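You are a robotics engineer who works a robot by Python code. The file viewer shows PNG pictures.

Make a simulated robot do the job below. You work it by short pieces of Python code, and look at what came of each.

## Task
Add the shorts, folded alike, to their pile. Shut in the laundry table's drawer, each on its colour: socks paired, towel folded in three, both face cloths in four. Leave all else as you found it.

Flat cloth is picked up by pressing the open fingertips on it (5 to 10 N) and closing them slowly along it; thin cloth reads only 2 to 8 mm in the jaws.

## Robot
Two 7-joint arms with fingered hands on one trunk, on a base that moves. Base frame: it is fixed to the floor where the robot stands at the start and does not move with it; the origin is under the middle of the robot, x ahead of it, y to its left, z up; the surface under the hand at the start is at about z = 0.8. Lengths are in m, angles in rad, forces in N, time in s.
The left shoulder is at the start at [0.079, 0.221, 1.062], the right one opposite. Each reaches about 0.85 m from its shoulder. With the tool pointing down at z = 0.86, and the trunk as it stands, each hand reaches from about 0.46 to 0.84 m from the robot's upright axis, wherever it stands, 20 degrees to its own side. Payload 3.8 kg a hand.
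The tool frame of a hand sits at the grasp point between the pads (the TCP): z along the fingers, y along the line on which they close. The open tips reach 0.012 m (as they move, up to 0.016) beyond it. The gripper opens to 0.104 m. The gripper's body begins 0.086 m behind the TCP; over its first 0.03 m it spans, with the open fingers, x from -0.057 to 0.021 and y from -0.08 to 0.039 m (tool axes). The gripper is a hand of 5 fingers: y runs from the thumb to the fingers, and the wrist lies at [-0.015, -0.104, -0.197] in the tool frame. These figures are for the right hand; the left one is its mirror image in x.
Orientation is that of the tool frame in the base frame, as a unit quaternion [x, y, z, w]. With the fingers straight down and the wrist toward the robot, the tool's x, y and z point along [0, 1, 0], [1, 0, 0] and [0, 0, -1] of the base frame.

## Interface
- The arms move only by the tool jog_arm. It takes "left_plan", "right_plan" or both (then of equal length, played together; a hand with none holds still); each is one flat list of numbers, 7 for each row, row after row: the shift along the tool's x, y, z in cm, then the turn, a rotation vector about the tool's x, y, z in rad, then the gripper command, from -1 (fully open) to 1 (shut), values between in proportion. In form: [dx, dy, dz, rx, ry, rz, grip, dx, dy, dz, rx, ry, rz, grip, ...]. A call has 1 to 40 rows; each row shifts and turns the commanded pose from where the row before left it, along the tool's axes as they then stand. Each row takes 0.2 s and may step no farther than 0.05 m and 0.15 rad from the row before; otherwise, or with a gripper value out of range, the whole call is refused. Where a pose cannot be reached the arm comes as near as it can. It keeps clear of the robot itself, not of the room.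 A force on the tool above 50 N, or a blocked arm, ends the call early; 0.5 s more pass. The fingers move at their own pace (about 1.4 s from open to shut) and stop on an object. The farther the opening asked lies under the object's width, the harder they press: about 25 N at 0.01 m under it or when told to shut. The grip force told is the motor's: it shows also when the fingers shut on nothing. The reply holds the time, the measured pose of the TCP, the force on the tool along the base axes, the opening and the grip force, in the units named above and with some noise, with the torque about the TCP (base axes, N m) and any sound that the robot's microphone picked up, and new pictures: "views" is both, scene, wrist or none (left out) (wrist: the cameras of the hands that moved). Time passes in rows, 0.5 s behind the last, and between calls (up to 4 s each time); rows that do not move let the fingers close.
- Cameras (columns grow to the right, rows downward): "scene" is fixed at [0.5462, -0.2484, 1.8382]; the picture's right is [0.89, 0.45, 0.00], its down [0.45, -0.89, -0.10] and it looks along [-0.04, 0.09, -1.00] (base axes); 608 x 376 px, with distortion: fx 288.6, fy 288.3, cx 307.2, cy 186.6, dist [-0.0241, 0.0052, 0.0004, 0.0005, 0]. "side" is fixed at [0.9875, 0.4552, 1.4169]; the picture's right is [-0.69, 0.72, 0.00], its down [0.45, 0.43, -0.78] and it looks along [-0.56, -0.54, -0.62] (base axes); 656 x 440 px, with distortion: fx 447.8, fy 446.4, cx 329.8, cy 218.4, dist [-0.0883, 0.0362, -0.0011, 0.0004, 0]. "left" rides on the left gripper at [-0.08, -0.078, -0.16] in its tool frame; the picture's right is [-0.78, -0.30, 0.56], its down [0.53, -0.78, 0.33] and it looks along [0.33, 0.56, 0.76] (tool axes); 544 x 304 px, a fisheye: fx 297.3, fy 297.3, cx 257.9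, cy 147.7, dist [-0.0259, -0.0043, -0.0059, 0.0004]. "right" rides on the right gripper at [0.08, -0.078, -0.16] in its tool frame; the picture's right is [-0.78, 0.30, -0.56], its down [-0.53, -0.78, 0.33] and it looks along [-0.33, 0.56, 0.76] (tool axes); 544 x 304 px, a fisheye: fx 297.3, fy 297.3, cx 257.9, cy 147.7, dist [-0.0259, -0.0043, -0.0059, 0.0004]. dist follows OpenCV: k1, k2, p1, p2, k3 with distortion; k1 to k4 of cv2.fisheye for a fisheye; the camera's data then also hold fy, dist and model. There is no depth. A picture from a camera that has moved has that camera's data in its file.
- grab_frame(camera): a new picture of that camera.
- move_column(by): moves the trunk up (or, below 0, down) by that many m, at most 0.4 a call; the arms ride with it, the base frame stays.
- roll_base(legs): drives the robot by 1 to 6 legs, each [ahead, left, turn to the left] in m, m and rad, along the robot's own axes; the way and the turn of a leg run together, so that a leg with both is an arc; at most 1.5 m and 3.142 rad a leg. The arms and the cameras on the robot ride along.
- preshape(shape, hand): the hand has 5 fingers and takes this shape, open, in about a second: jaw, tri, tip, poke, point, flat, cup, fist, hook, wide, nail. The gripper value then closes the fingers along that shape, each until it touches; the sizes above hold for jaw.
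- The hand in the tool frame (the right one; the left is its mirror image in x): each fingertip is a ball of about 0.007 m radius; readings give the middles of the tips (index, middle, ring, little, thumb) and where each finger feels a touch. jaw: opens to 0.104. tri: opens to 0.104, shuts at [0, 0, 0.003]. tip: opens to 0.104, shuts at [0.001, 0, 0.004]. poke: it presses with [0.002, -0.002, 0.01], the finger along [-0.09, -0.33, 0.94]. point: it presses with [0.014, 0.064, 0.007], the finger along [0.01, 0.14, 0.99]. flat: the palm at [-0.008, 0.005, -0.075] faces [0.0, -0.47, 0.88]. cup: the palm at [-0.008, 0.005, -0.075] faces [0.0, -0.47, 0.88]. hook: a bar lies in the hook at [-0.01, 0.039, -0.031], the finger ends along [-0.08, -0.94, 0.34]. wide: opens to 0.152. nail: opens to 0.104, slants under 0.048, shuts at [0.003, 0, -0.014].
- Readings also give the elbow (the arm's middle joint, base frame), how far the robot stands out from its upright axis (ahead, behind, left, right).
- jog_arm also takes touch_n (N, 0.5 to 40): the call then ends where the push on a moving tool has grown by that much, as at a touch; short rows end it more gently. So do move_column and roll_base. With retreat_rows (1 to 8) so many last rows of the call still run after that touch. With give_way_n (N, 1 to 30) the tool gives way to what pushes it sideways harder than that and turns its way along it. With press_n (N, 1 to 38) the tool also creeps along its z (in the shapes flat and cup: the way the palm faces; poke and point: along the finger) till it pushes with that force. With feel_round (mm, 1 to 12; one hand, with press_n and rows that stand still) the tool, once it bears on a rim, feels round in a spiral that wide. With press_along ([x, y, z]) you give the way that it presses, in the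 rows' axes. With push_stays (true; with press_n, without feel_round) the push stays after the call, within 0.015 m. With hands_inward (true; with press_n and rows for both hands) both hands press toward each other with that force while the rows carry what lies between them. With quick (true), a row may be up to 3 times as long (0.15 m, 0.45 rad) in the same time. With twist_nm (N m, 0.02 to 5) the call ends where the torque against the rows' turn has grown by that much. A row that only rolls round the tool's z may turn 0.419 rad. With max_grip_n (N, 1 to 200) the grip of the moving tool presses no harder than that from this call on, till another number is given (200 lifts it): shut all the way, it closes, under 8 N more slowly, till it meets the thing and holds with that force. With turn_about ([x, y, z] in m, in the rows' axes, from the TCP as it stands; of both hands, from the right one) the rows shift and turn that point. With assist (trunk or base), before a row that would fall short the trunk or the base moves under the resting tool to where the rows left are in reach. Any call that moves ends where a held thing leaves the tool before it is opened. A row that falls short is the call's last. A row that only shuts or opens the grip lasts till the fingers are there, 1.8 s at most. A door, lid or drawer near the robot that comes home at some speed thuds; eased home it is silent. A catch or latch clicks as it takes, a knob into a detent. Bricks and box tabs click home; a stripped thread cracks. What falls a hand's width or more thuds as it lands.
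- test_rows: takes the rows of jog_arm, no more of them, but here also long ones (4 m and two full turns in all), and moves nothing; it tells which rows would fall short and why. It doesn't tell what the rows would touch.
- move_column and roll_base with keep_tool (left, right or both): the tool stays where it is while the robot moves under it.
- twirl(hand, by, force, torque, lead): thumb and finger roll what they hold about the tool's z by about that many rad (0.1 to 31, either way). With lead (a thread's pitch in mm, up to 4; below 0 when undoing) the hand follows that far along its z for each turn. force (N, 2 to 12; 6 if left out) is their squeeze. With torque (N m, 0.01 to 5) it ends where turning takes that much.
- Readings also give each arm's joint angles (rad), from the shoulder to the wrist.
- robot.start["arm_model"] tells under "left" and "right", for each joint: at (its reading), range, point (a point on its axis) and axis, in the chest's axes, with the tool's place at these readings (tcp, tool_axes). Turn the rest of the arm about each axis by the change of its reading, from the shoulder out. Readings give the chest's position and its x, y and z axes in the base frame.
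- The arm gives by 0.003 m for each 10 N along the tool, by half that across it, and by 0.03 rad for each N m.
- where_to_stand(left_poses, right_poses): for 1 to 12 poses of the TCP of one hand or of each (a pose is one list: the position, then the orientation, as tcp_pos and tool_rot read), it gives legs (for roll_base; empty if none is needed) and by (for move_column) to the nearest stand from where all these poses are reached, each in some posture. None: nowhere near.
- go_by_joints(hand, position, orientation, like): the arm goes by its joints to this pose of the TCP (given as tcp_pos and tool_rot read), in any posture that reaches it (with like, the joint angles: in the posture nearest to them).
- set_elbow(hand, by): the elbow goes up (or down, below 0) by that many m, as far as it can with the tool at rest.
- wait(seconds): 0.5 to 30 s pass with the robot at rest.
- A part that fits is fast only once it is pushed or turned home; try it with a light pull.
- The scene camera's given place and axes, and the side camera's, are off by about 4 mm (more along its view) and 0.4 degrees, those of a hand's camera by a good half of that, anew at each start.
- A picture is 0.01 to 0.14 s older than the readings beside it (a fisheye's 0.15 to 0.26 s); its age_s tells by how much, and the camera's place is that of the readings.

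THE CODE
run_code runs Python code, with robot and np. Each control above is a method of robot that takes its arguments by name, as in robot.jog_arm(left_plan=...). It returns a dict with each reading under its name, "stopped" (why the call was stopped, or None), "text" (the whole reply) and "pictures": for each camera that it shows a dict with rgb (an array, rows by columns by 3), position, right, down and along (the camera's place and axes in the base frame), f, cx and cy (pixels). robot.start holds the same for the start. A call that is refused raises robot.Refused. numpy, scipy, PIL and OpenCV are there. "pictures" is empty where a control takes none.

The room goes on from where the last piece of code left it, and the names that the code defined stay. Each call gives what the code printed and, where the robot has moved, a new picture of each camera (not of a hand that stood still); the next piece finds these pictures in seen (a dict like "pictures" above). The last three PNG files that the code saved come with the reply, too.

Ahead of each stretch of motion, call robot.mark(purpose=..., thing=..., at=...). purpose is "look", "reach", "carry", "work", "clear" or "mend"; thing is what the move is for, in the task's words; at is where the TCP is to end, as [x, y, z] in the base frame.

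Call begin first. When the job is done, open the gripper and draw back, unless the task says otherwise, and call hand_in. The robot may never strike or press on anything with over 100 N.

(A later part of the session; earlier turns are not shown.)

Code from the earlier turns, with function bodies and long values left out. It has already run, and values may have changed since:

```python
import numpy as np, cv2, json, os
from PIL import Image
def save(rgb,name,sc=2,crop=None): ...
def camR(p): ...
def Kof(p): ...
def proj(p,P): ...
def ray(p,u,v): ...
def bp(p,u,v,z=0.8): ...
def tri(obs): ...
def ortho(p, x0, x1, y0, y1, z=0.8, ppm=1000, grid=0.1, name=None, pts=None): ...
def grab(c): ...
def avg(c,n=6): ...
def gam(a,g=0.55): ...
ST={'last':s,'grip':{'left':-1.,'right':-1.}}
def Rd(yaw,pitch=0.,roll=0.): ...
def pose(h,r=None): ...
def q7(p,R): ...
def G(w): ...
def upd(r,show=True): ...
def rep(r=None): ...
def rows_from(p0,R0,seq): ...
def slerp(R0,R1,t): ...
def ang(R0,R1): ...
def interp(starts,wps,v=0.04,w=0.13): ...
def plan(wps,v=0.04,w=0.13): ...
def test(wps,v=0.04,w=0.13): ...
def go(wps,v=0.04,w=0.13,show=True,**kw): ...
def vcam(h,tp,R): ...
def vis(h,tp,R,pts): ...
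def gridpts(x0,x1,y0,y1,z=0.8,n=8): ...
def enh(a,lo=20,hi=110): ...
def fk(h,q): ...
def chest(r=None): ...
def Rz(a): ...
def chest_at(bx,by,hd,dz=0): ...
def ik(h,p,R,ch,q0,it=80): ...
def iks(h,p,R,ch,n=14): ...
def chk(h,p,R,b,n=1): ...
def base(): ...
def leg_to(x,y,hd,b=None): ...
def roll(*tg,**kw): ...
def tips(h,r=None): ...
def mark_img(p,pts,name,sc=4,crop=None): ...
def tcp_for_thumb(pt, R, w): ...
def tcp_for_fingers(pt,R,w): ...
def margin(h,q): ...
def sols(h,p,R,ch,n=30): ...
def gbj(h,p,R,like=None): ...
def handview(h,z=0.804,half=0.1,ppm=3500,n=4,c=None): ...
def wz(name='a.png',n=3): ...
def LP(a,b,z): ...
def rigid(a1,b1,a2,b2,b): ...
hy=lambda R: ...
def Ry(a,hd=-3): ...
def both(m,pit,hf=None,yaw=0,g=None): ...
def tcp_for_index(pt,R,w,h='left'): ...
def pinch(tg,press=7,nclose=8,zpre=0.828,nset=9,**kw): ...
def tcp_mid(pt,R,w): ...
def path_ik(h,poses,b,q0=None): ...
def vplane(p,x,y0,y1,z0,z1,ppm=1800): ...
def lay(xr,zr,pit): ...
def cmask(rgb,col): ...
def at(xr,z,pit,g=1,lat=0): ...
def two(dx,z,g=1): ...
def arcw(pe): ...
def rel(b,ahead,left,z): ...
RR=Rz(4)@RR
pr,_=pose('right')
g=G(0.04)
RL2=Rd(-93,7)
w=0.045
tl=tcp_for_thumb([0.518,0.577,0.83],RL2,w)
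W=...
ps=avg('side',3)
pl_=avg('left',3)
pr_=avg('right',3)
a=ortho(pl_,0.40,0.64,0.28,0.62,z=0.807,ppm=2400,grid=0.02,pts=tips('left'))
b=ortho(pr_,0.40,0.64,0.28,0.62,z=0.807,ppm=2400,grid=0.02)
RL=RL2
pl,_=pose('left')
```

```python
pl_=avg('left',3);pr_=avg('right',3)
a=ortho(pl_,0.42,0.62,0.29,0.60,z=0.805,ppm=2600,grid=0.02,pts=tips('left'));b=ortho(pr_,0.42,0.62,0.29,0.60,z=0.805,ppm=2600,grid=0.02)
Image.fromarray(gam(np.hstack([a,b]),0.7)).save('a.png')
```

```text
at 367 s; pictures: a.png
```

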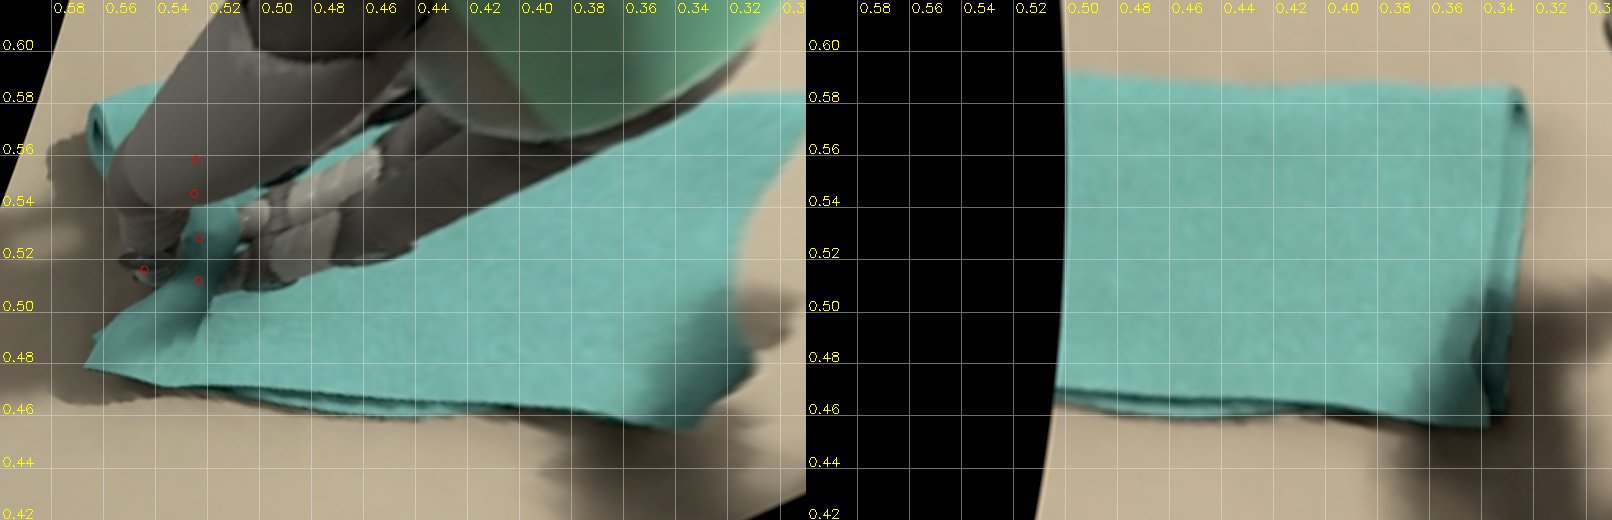

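```python
pl,_=pose('left')
ax=np.array([-0.045,-1,0]);ax/=np.linalg.norm(ax)
pe=33
P=[(0.008,0.838,7,2),(0.04,0.875,0,2),(0.087,0.896,-0.3*pe,2),(0.133,0.883,-0.6*pe,2),(0.163,0.859,-0.85*pe,2),(0.175,0.841,-pe,2)]
W=[{'left':(np.array([*(pl+ax*s)[:2],z]),Rd(-93-7*s/0.175,p),1),'right':(np.array([0.49,0.235-0.115*min(1,s/0.12),0.90+0.01*min(1,s/0.12)]),None,None),'n':n} for s,z,p,n in P]
test(W)
robot.mark(purpose='work',thing='teal face cloth: second fold',at=[0.51,0.363,0.84])
r=go(W)
ps=avg('side',4);pl_=avg('left',4);pr_=avg('right',4)
save(gam(ps['rgb'],0.75),'a.png',6,(420,280,600,440))
a=ortho(pl_,0.41,0.63,0.27,0.52,z=0.81,ppm=2500,grid=0.02);b=ortho(pr_,0.41,0.63,0.27,0.52,z=0.81,ppm=2500,grid=0.02)
Image.fromarray(gam(np.hstack([a,b]),0.7)).save('b.png')
```

```text
left hand would fall short: row 12 (row 12: joint 2 at its end (1 is at the shoulder); short by 0.009 m and 0.035 rad; the last pose is in reach with the trunk moved by -0.05 m; with assist the robot looks for a place from which the rows are in reach)
left fingertips at the last pose, as now bent (base frame): [[0.503, 0.355, 0.825], [0.519, 0.352, 0.825], [0.536, 0.35, 0.829], [0.548, 0.34, 0.839], [0.51, 0.37, 0.839]]
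right fingertips at the last pose, as now bent (base frame): [[0.507, 0.141, 0.907], [0.518, 0.128, 0.907], [0.528, 0.116, 0.911], [0.541, 0.106, 0.923], [0.468, 0.101, 0.908]]
t 370.0 stopped: None base [-0.0913, 0.4808, -0.055] chest [-0.0476, 0.4789, 1.0745]
  left [0.5101 0.3684 0.8447] yaw -99.8 z [ 0.08  0.5  -0.86] F [0.3, -0.8, -0.5] w 0.0089 gf 15.2 elb [0.2552, 0.5447, 1.0628]
  right [0.489  0.12   0.9104] yaw 40.1 z [ 0.  0. -1.] F [0.0, 0.2, -0.1] w 0.0404 gf 0.1 elb [0.0976, -0.0092, 1.0513]
   | left hand out of reach, approached as far as the arm can: row 12 (row 12: joint 2 at its end (1 is at the shoulder); short by 0.011 m and 0.052 rad)
   | left joints allow a turn about the tool's z of: [0.0, 0.0]
   | right joints allow a turn about the tool's z of: [3.316, -1.396]
at 370 s; pictures: scene, right, left, side, a.png, b.png
```

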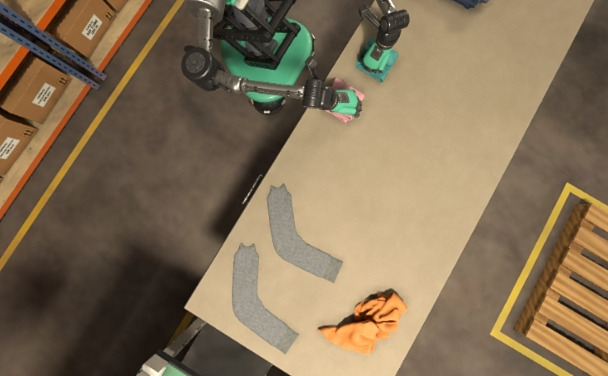

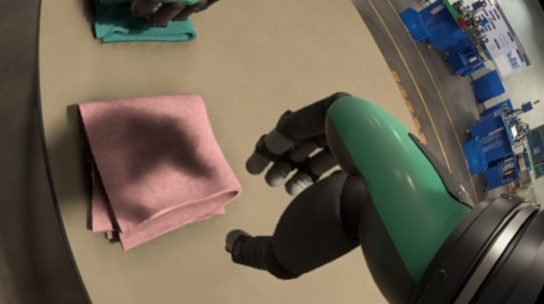

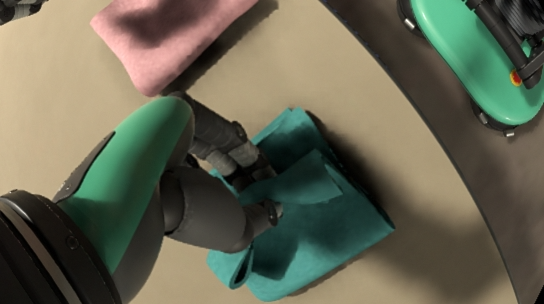

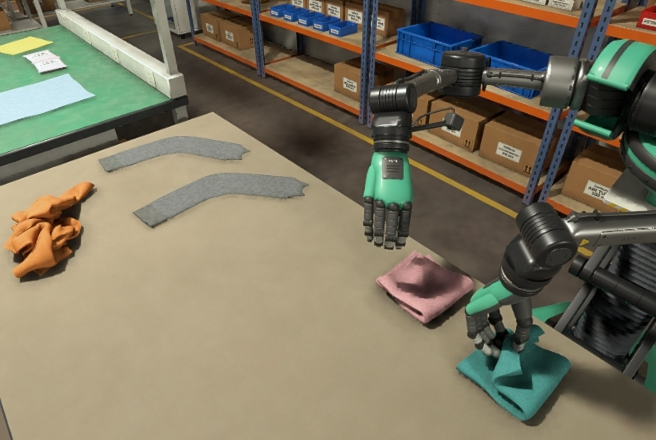

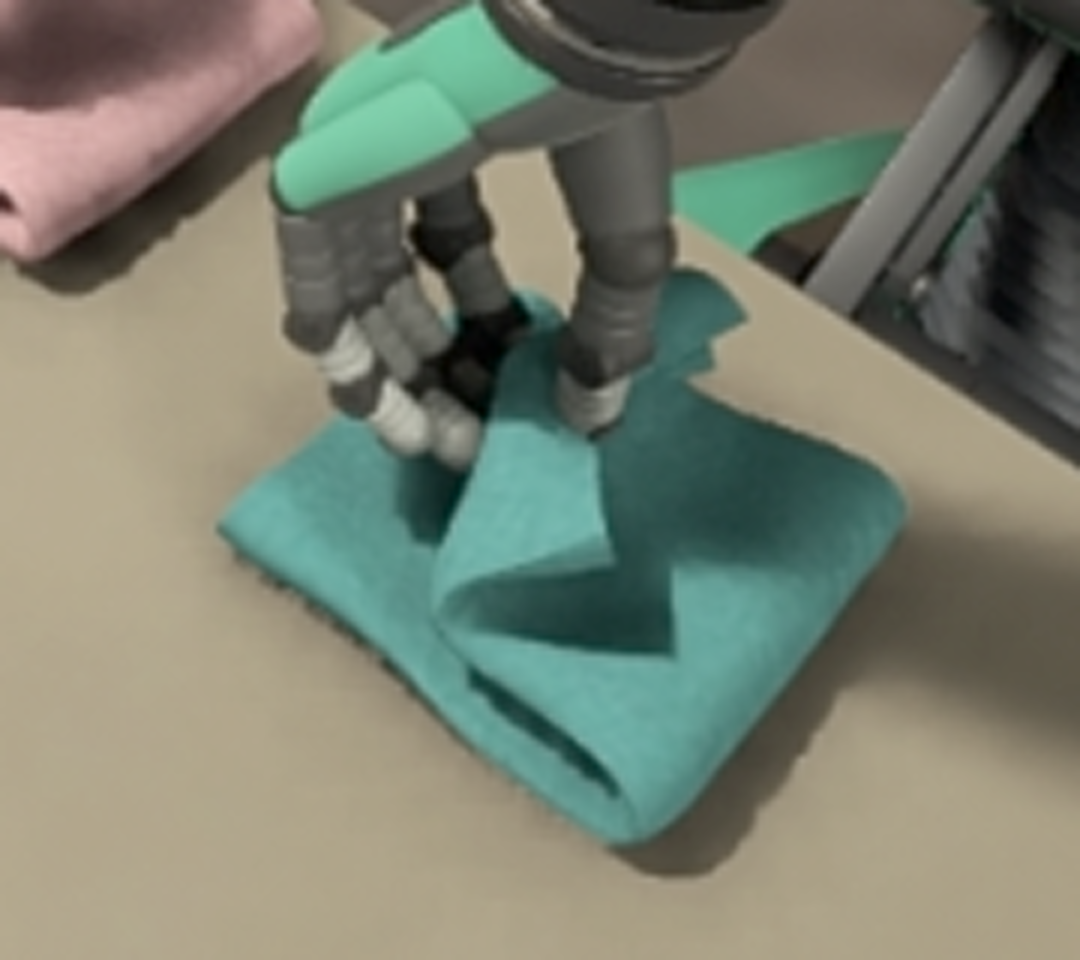

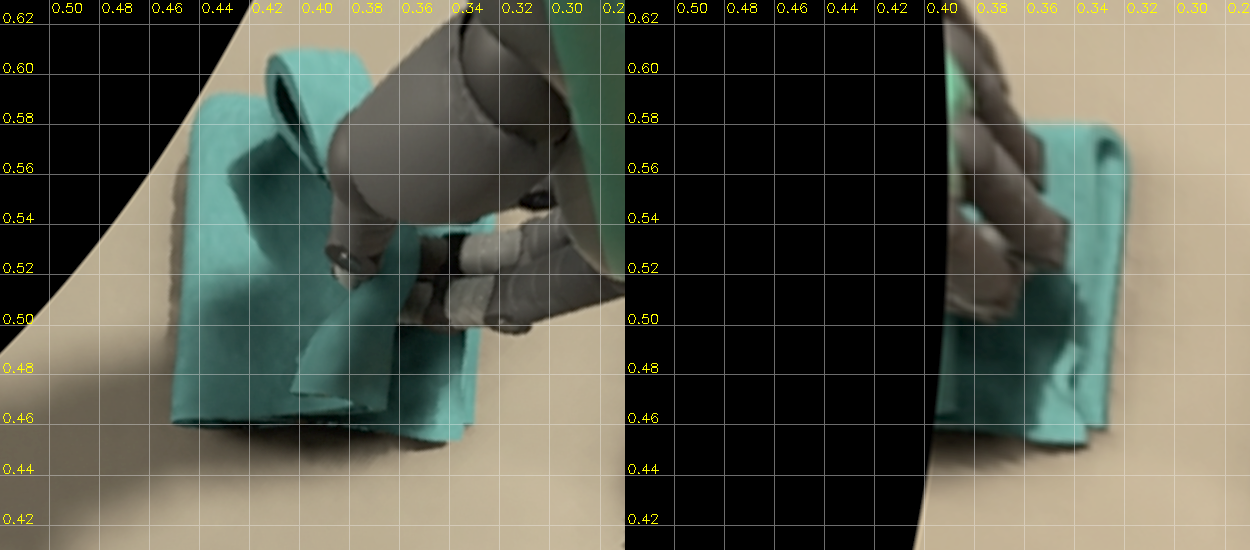

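```python
pl,Rl=pose('left')
robot.mark(purpose='clear',thing='teal face cloth',at=[0.505,0.29,0.885])
g=G(0.036)
W=[{'left':(pl+ax*0.002+[0,0,-0.002],Rd(-100,-25),1),'n':1},
   {'left':(pl-Rl[:,1]*0.008+ax*0.002+[0,0,-0.001],Rd(-100,-25),g),'n':3},
   {'left':(np.array([*(pl+ax*0.026)[:2],0.845]),Rd(-100,-8),g),'n':3},
   {'left':(np.array([*(pl+ax*0.068)[:2],0.843]),Rd(-98,6),g),'n':3},
   {'left':(np.array([*(pl+ax*0.075)[:2],0.885]),Rd(-92,6),g),'n':2}]
test(W)
r=go(W)
ps=avg('side',4);pl_=avg('left',4);pr_=avg('right',4)
save(gam(ps['rgb'],0.75),'a.png',6,(420,280,600,440))
```

```text
every row is in reach
left fingertips at the last pose, as now bent (base frame): [[0.5, 0.282, 0.882], [0.517, 0.283, 0.882], [0.534, 0.287, 0.885], [0.549, 0.286, 0.897], [0.505, 0.303, 0.882]]
t 372.8 stopped: None base [-0.0913, 0.4808, -0.055] chest [-0.0481, 0.4797, 1.0724]
  left [0.5063 0.2956 0.8828] yaw -91.8 z [-0.01 -0.1  -0.99] F [0.3, 0.9, -0.1] w 0.0349 gf 0.2 elb [0.2936, 0.6537, 1.0519]
  right [0.4888 0.1196 0.9102] yaw 40.1 z [ 0.  0. -1.] F [0.0, -0.2, 0.0] w 0.0404 gf 0.1 elb [0.0977, -0.0113, 1.05]
   | left joints allow a turn about the tool's z of: [0.175, -2.269]
at 373 s; pictures: scene, left, side, a.png
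```

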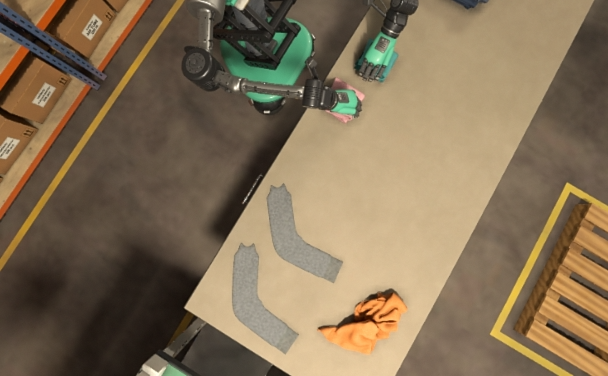

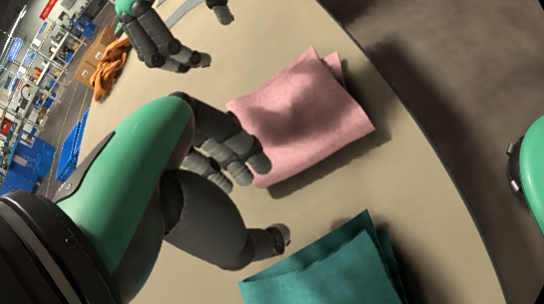

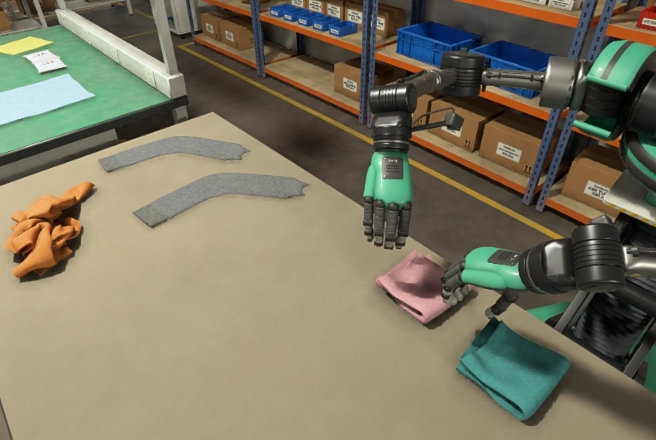

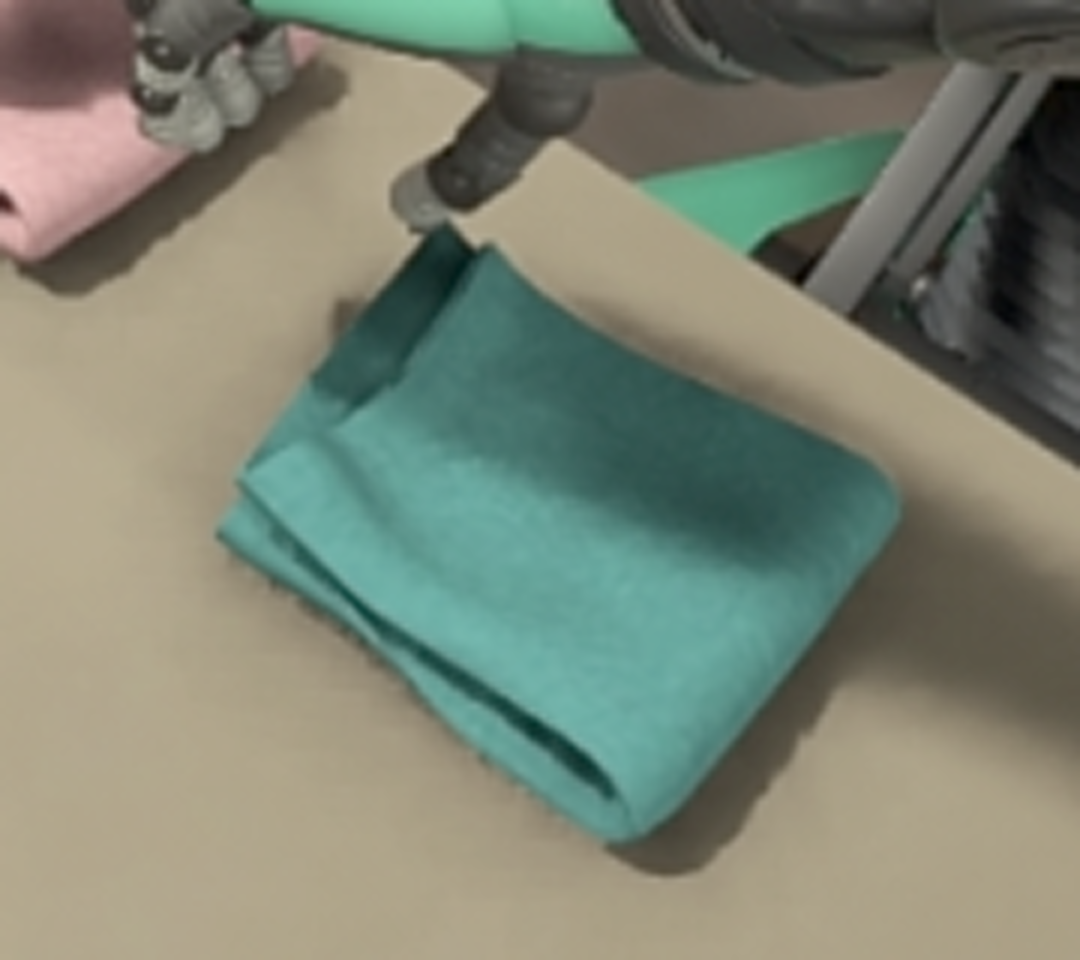

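```python
RL=Rd(-93,10);w=0.05
tl=tcp_for_thumb([0.516,0.463,0.83],RL,w)
robot.mark(purpose='reach',thing='folded teal face cloth',at=[float(tl[0]),float(tl[1]),0.817])
r=go([{'left':(np.array([tl[0],tl[1]-0.02,0.885]),RL,G(w)),'n':3},{'left':(np.array([tl[0],tl[1],0.856]),RL,G(w)),'n':2}])
ps=avg('side',4);pl_=avg('left',4);pc=avg('scene',4)
a=ortho(pl_,0.42,0.63,0.29,0.52,z=0.812,ppm=3200,grid=0.02,pts=tips('left'))
Image.fromarray(gam(a,0.7)).save('a.png');save(gam(ps['rgb'],0.75),'b.png',5,(420,280,640,440));print(tips('left'))
```

```text
t 374.3 stopped: None base [-0.0913, 0.4808, -0.055] chest [-0.048, 0.4795, 1.0726]
  left [0.5151 0.4294 0.8571] yaw -93.0 z [-0.   -0.17 -0.98] F [0.6, 0.2, -0.5] w 0.0499 gf 0.0 elb [0.2821, 0.7777, 1.0201]
  right [0.4888 0.12   0.9105] yaw 40.1 z [ 0.  0. -1.] F [0.1, 0.6, 0.6] w 0.0404 gf 0.0 elb [0.1001, -0.0122, 1.0547]
   | left joints allow a turn about the tool's z of: [0.698, -3.316]
[[0.5081 0.3977 0.8588]
 [0.5242 0.3965 0.8587]
 [0.542  0.3955 0.8626]
 [0.5569 0.3942 0.8748]
 [0.5164 0.461  0.8482]]
at 374 s; pictures: scene, left, side, a.png, b.png
```

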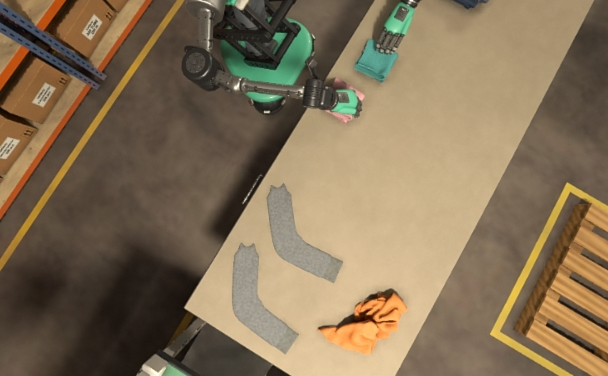

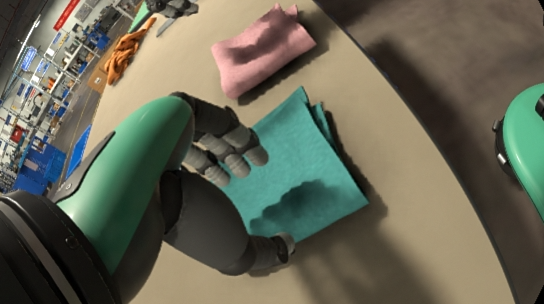

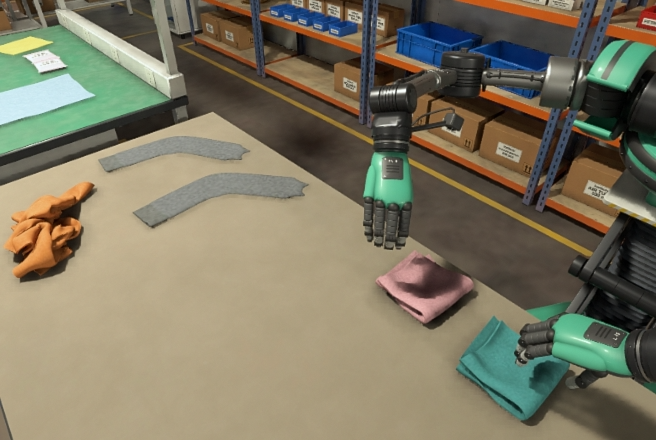

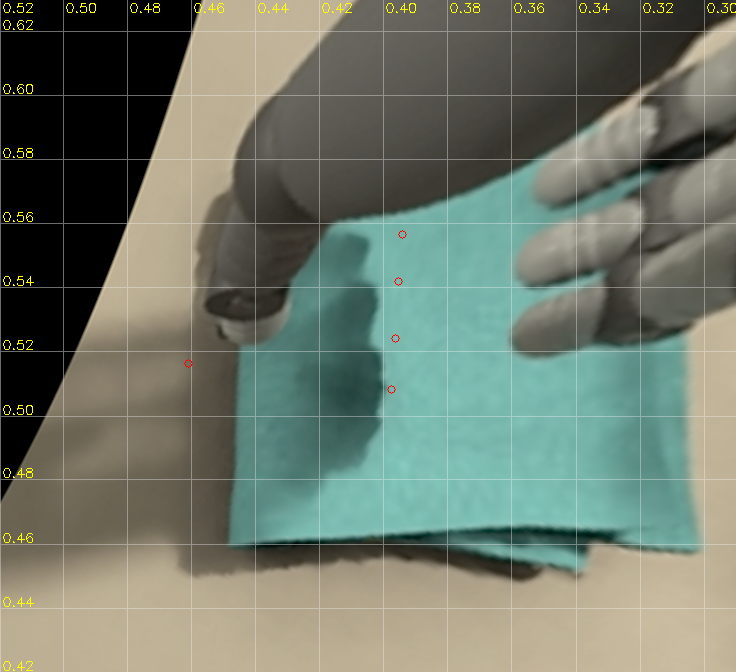

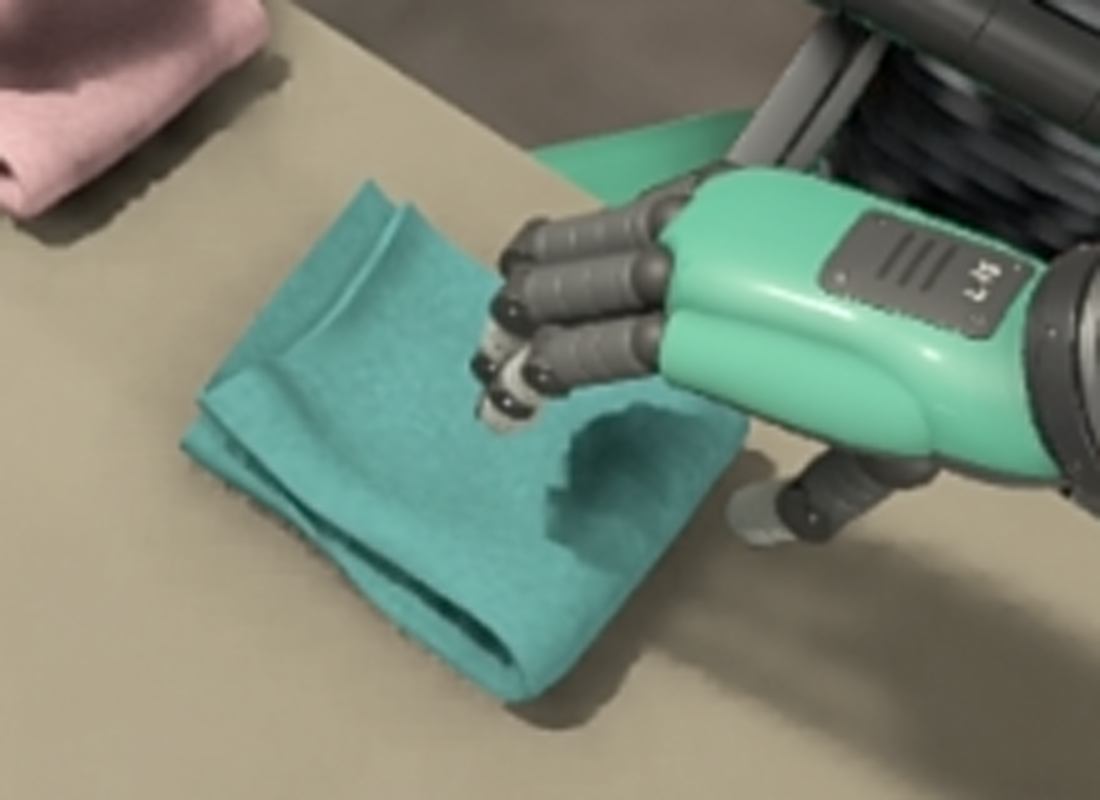

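```python
pl,_=pose('left')
r=go([{'left':(np.array([pl[0]+0.001,pl[1]-0.001,0.84]),RL,G(0.05)),'n':1}],show=False)
r=pinch({'left':((pl[0]+0.001,pl[1]-0.001),RL,0.012)},press=7,nclose=7,zpre=0.825,nset=6,max_grip_n=15)
wz('a.png');ps=avg('side',4);save(gam(ps['rgb'],0.75),'b.png',5,(420,280,640,440));print(tips('left'))
```

```text
pressed {'left': (array([0.5169, 0.4257, 0.8181]), [0.3, 0.7, 6.0], [0.11, 0.01, -0.02])} None
t 379.6 stopped: None base [-0.0913, 0.4808, -0.055] chest [-0.0489, 0.4782, 1.0732]
  left [0.5147 0.4126 0.8183] yaw -93.0 z [-0.01 -0.18 -0.98] F [0.0, 0.3, 7.4] w 0.0195 gf 14.8 elb [0.2833, 0.7585, 0.9987]
  right [0.4887 0.1206 0.9106] yaw 40.1 z [ 0.  0. -1.] F [-0.3, 0.6, 0.0] w 0.0404 gf 0.1 elb [0.1001, -0.0122, 1.0547]
   | left joints allow a turn about the tool's z of: [0.524, -3.316]
[[0.5079 0.3979 0.818 ]
 [0.525  0.3953 0.8177]
 [0.5417 0.3977 0.8204]
 [0.5556 0.3989 0.8319]
 [0.5131 0.4221 0.8172]]
at 380 s; pictures: scene, left, side, a.png, b.png
```

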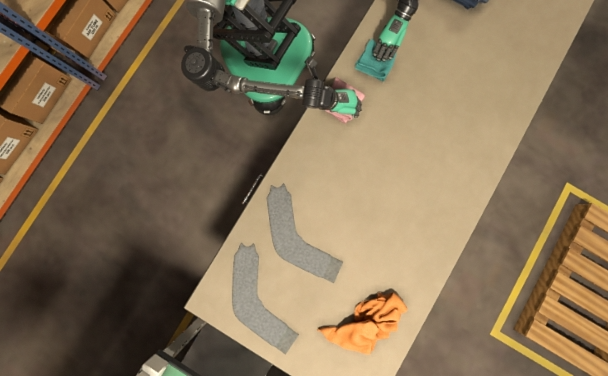

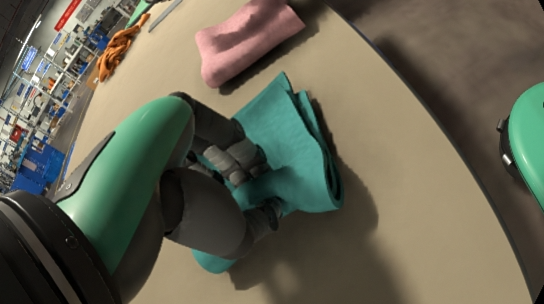

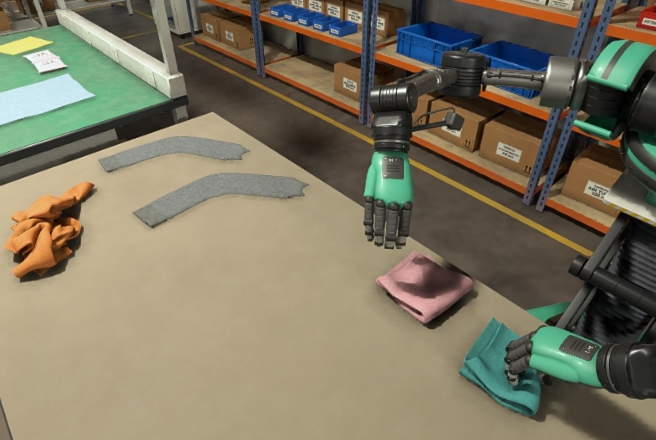

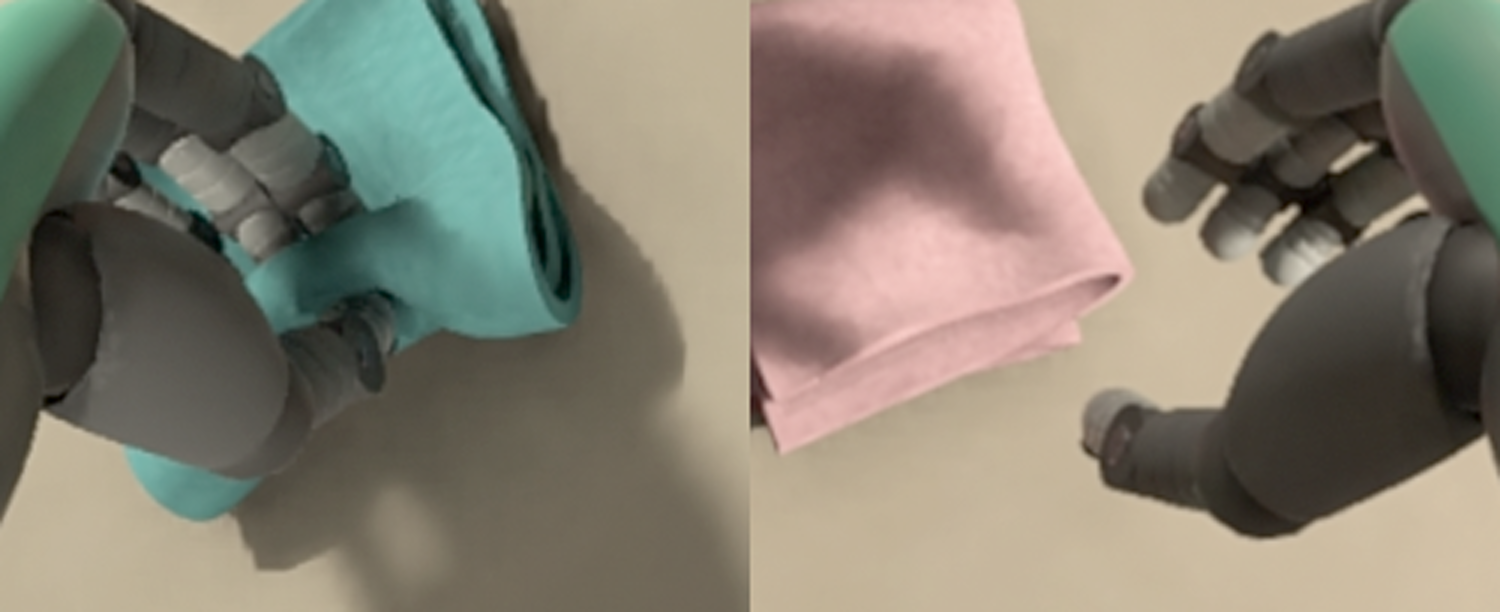

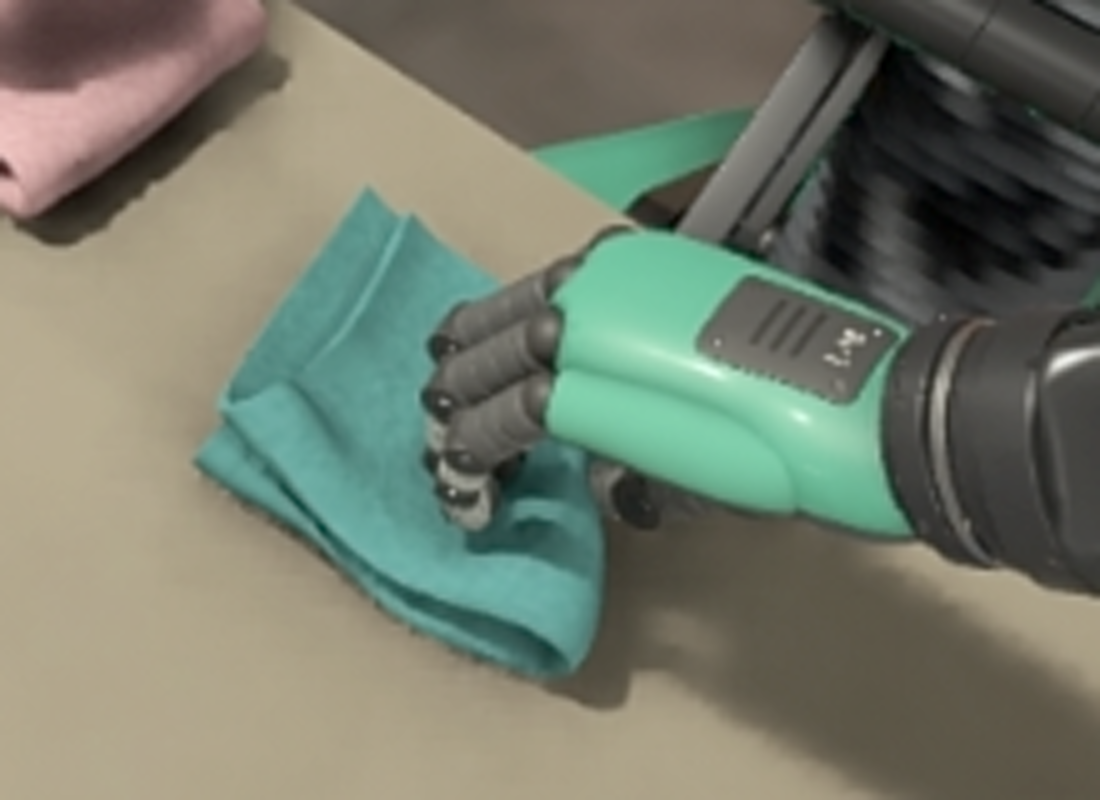

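```python
pl,_=pose('left')
robot.mark(purpose='carry',thing='folded teal face cloth to the drawer',at=[0.50,0.50,0.97])
r=go([{'left':(pl+[0,0,0.02],RL,1),'n':2},{'left':(pl+[0,0.005,0.08],Rd(-90,0),1),'n':3},{'left':(pl+[-0.01,0.04,0.15],Rd(-70,-5),1),'n':4}])
ps=avg('side',3);pl_=avg('left',3);pr_=avg('right',3);pc=avg('scene',3)
save(gam(ps['rgb'],0.75),'b.png',4,(420,220,656,440));save(gam(np.hstack([pl_['rgb'],pr_['rgb']]),0.7),'a.png',1.6)
```

```text
t 382.0 stopped: None base [-0.0913, 0.4808, -0.055] chest [-0.0482, 0.4793, 1.0732]
  left [0.5048 0.4505 0.9626] yaw -70.0 z [-0.03  0.1  -0.99] F [0.3, 0.3, -0.7] w 0.0137 gf 14.6 elb [0.2836, 0.7829, 1.1018]
  right [0.4897 0.1201 0.9093] yaw 40.1 z [ 0.  0. -1.] F [0.7, 0.2, 0.9] w 0.0404 gf 0.0 elb [0.1001, -0.0122, 1.0547]
   | left joints allow a turn about the tool's z of: [0.873, -2.618]
at 383 s; pictures: scene, left, side, b.png, a.png
```

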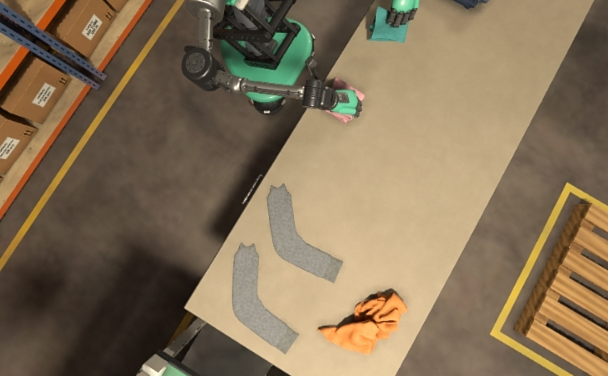

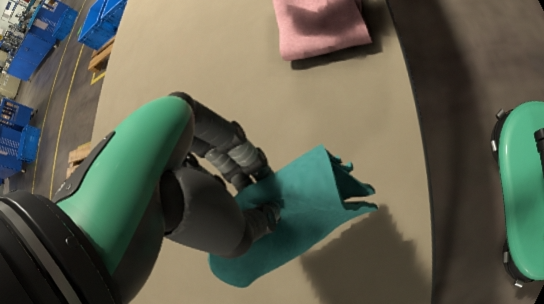

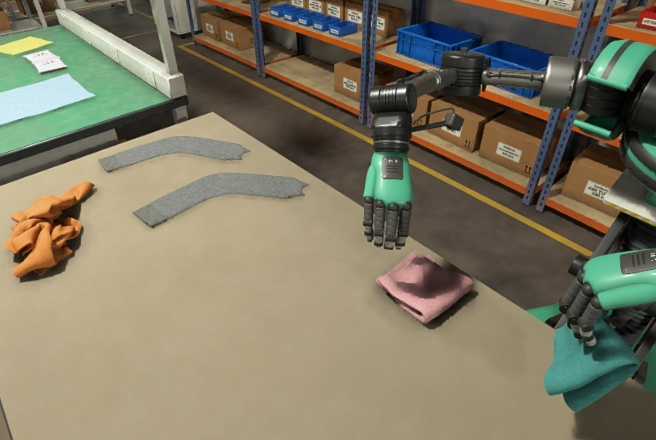

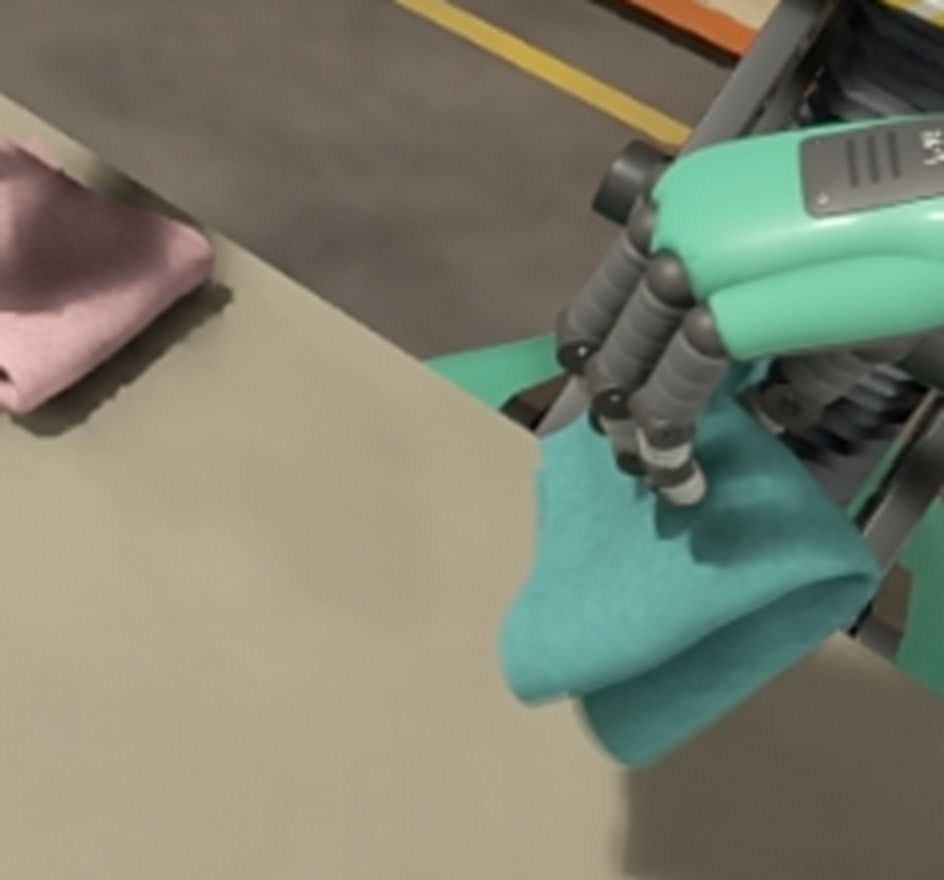

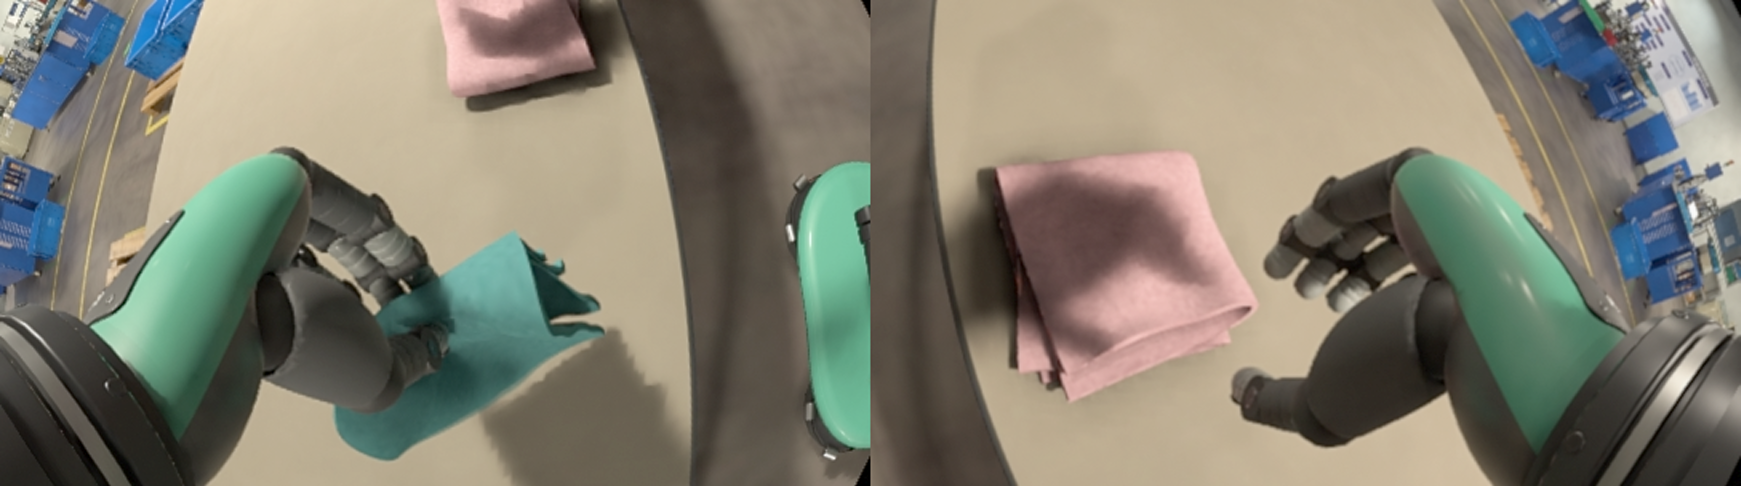

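```python
B=(-0.43,-0.03,-4.0);bb=np.array([B[0],B[1],np.radians(B[2])])
for pit in (50,65):
    print(pit)
    path_ik('right',[(rel(bb,0.6,-0.16,0.90),Rd(-4,pit))]+[(rel(bb,a,-0.168,0.72),Rd(-4,pit)) for a in (0.68,0.755,0.65,0.55,0.45,0.38)],B)
print(ST['last']['text'])
```

```text
50
   right [ 0.157 -0.231  0.9  ] [ 1.14  1.05 -1.24  2.24 -0.37 -1.13  1.56] err 0.000 m 0.28 [-0.24 -0.5   0.96]
   right [ 0.237 -0.245  0.72 ] [ 0.99  0.74 -1.34  1.56 -0.83 -0.88  1.97] err 0.000 m 0.96 [-0.21 -0.44  0.89]
   right [ 0.311 -0.25   0.72 ] [ 1.09  0.55 -1.32  1.21 -0.87 -0.72  2.05] err 0.000 m 0.95 [-0.17 -0.4   0.89]
   right [ 0.207 -0.243  0.72 ] [ 0.94  0.8  -1.34  1.67 -0.85 -0.94  1.95] err 0.000 m 0.84 [-0.23 -0.45  0.89]
   right [ 0.107 -0.236  0.72 ] [ 0.79  0.97 -1.39  1.99 -0.94 -1.13  1.94] err 0.000 m 0.53 [-0.28 -0.49  0.9 ]
   right [ 0.007 -0.229  0.72 ] [ 0.64  1.08 -1.48  2.21 -1.11 -1.32  1.95] err 0.000 m 0.31 [-0.32 -0.5   0.91]
   right [-0.063 -0.224  0.72 ] [ 0.52  1.14 -1.58  2.3  -1.27 -1.45  1.96] err 0.000 m 0.21 [-0.34 -0.51  0.92]
65
   right [ 0.157 -0.231  0.9  ] [ 0.88  0.99 -1.13  2.16 -0.86 -1.1   1.74] err 0.000 m 0.35 [-0.26 -0.49  0.92]
   right [ 0.237 -0.245  0.72 ] [ 0.85  0.63 -1.25  1.37 -1.32 -0.98  2.27] err 0.000 m 0.74 [-0.22 -0.42  0.86]
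   right [ 0.311 -0.25   0.72 ] [ 1.    0.44 -1.26  0.99 -1.39 -0.86  2.44] err 0.000 m 0.56 [-0.18 -0.37  0.87]
   right [ 0.207 -0.243  0.72 ] [ 0.79  0.69 -1.24  1.49 -1.32 -1.02  2.22] err 0.000 m 0.78 [-0.24 -0.43  0.86]
   right [ 0.107 -0.236  0.72 ] [ 0.61  0.86 -1.28  1.8  -1.36 -1.2   2.14] err 0.000 m 0.71 [-0.29 -0.46  0.87]
   right [ 0.007 -0.229  0.72 ] [ 0.45  0.97 -1.35  2.01 -1.48 -1.38  2.1 ] err 0.000 m 0.50 [-0.34 -0.48  0.88]
   right [-0.063 -0.224  0.72 ] [ 0.33  1.02 -1.43  2.09 -1.61 -1.51  2.08] err 0.000 m 0.42 [-0.36 -0.49  0.89]
time_s: 382.0
left_tcp_pos: [0.5048, 0.4505, 0.9626]
left_tool_rot: [0.984, 0.173, -0.007, -0.05]
left_contact_force: [0.3, 0.3, -0.7]
left_torque: [-0.02, 0.01, -0.01]
left_grip_width: 0.0137
left_finger_force: 14.6
left_shape: jaw
left_fingertips: [[-0.0066, 0.0133, 0.0038], [0.0118, 0.0143, 0.0021], [0.0271, 0.0102, 0.0004], [0.0426, 0.0102, -0.0113], [0.0, -0.0098, 0.0007]]
left_joint angles: [1.946, 0.447, -1.457, 1.335, 1.789, -1.236, -0.274]
left_elbow: [0.2836, 0.7829, 1.1018]
right_tcp_pos: [0.4897, 0.1201, 0.9093]
right_tool_rot: [0.422, 0.907, 0.001, 0.001]
right_contact_force: [0.7, 0.2, 0.9]
right_torque: [0.01, -0.01, -0.03]
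right_grip_width: 0.0404
right_finger_force: 0.0
right_shape: jaw
right_fingertips: [[0.0057, 0.0263, 0.0038], [-0.0111, 0.0275, 0.004], [-0.0269, 0.0267, 0.0], [-0.0425, 0.03, -0.0116], [-0.0005, -0.0277, 0.0028]]
right_joint angles: [1.653, 1.185, -1.243, 1.513, 1.784, -1.162, -0.48]
right_elbow: [0.1001, -0.0122, 1.0547]
left joints allow a turn about the tool's z of: [0.873, -2.618]
trunk travel left (down, up): [-0.151, 0.305]
robot x, y, heading: [-0.0913, 0.4808, -0.055]
stands out: [0.667, 0.389, 0.391, 0.546]
chest position: [-0.0482, 0.4793, 1.0732]
chest axes: [[0.969, -0.0554, -0.2408], [0.0572, 0.9984, 0.0003], [0.2404, -0.014, 0.9706]]
at 383 s; pictures: none, as the robot has not moved
```

```python
b=base();hd=np.degrees(b[2])
robot.mark(purpose='reach',thing='drawer handle',at=[0.31,-0.25,0.72])
W=[{'left':(rel(b,0.55,0.17,0.975),Rd(hd-35,-3),1),'right':(rel(b,0.58,-0.17,0.89),Rd(hd,55),G(0.05)),'n':8}]
test(W);r=go(W)
r=roll((-0.43,-0.03,-4.0))
ps=avg('side',3);pl_=avg('left',3);pr_=avg('right',4);pc=avg('scene',4)
save(gam(pr_['rgb'],0.6),'a.png',3);save(gam(pl_['rgb'],0.6),'b.png',2.5)
```

```text
every row is in reach
left fingertips at the last pose, as now bent (base frame): [[0.474, 0.61, 0.972], [0.486, 0.622, 0.972], [0.493, 0.638, 0.975], [0.503, 0.65, 0.988], [0.46, 0.628, 0.976]]
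right fingertips at the last pose, as now bent (base frame): [[0.498, 0.284, 0.91], [0.497, 0.267, 0.91], [0.493, 0.251, 0.912], [0.484, 0.236, 0.922], [0.465, 0.28, 0.866]]
t 385.7 stopped: None base [-0.0913, 0.4808, -0.055] chest [-0.0484, 0.4795, 1.073]
  left [0.4669 0.6207 0.9752] yaw -38.4 z [-0.05  0.03 -1.  ] F [-0.2, -0.4, 0.6] w 0.0135 gf 15.3 elb [0.1847, 0.9253, 1.1038]
  right [0.479  0.2784 0.8889] yaw -3.0 z [ 0.82 -0.05 -0.57] F [-0.3, 0.3, -0.1] w 0.0495 gf 0.1 elb [0.0832, 0.0012, 0.9654]
   | left joints allow a turn about the tool's z of: [2.094, -2.967]
   | right joints allow a turn about the tool's z of: [2.443, -1.047]
t 390.3 stopped: None base [-0.4389, -0.0303, -0.089] chest [-0.3957, -0.0345, 1.0735]
  left [0.1231 0.0903 0.9763] yaw -40.2 z [-0.04  0.03 -1.  ] F [-0.1, 0.7, -0.2] w 0.0135 gf 15.8 elb [-0.1534, 0.4044, 1.104]
  right [ 0.125  -0.2513  0.89  ] yaw -4.8 z [ 0.81 -0.08 -0.58] F [-0.1, -0.4, 0.3] w 0.0495 gf 0.0 elb [-0.2784, -0.5156, 0.9628]
at 390 s; pictures: scene, right, left, side, a.png, b.png
```

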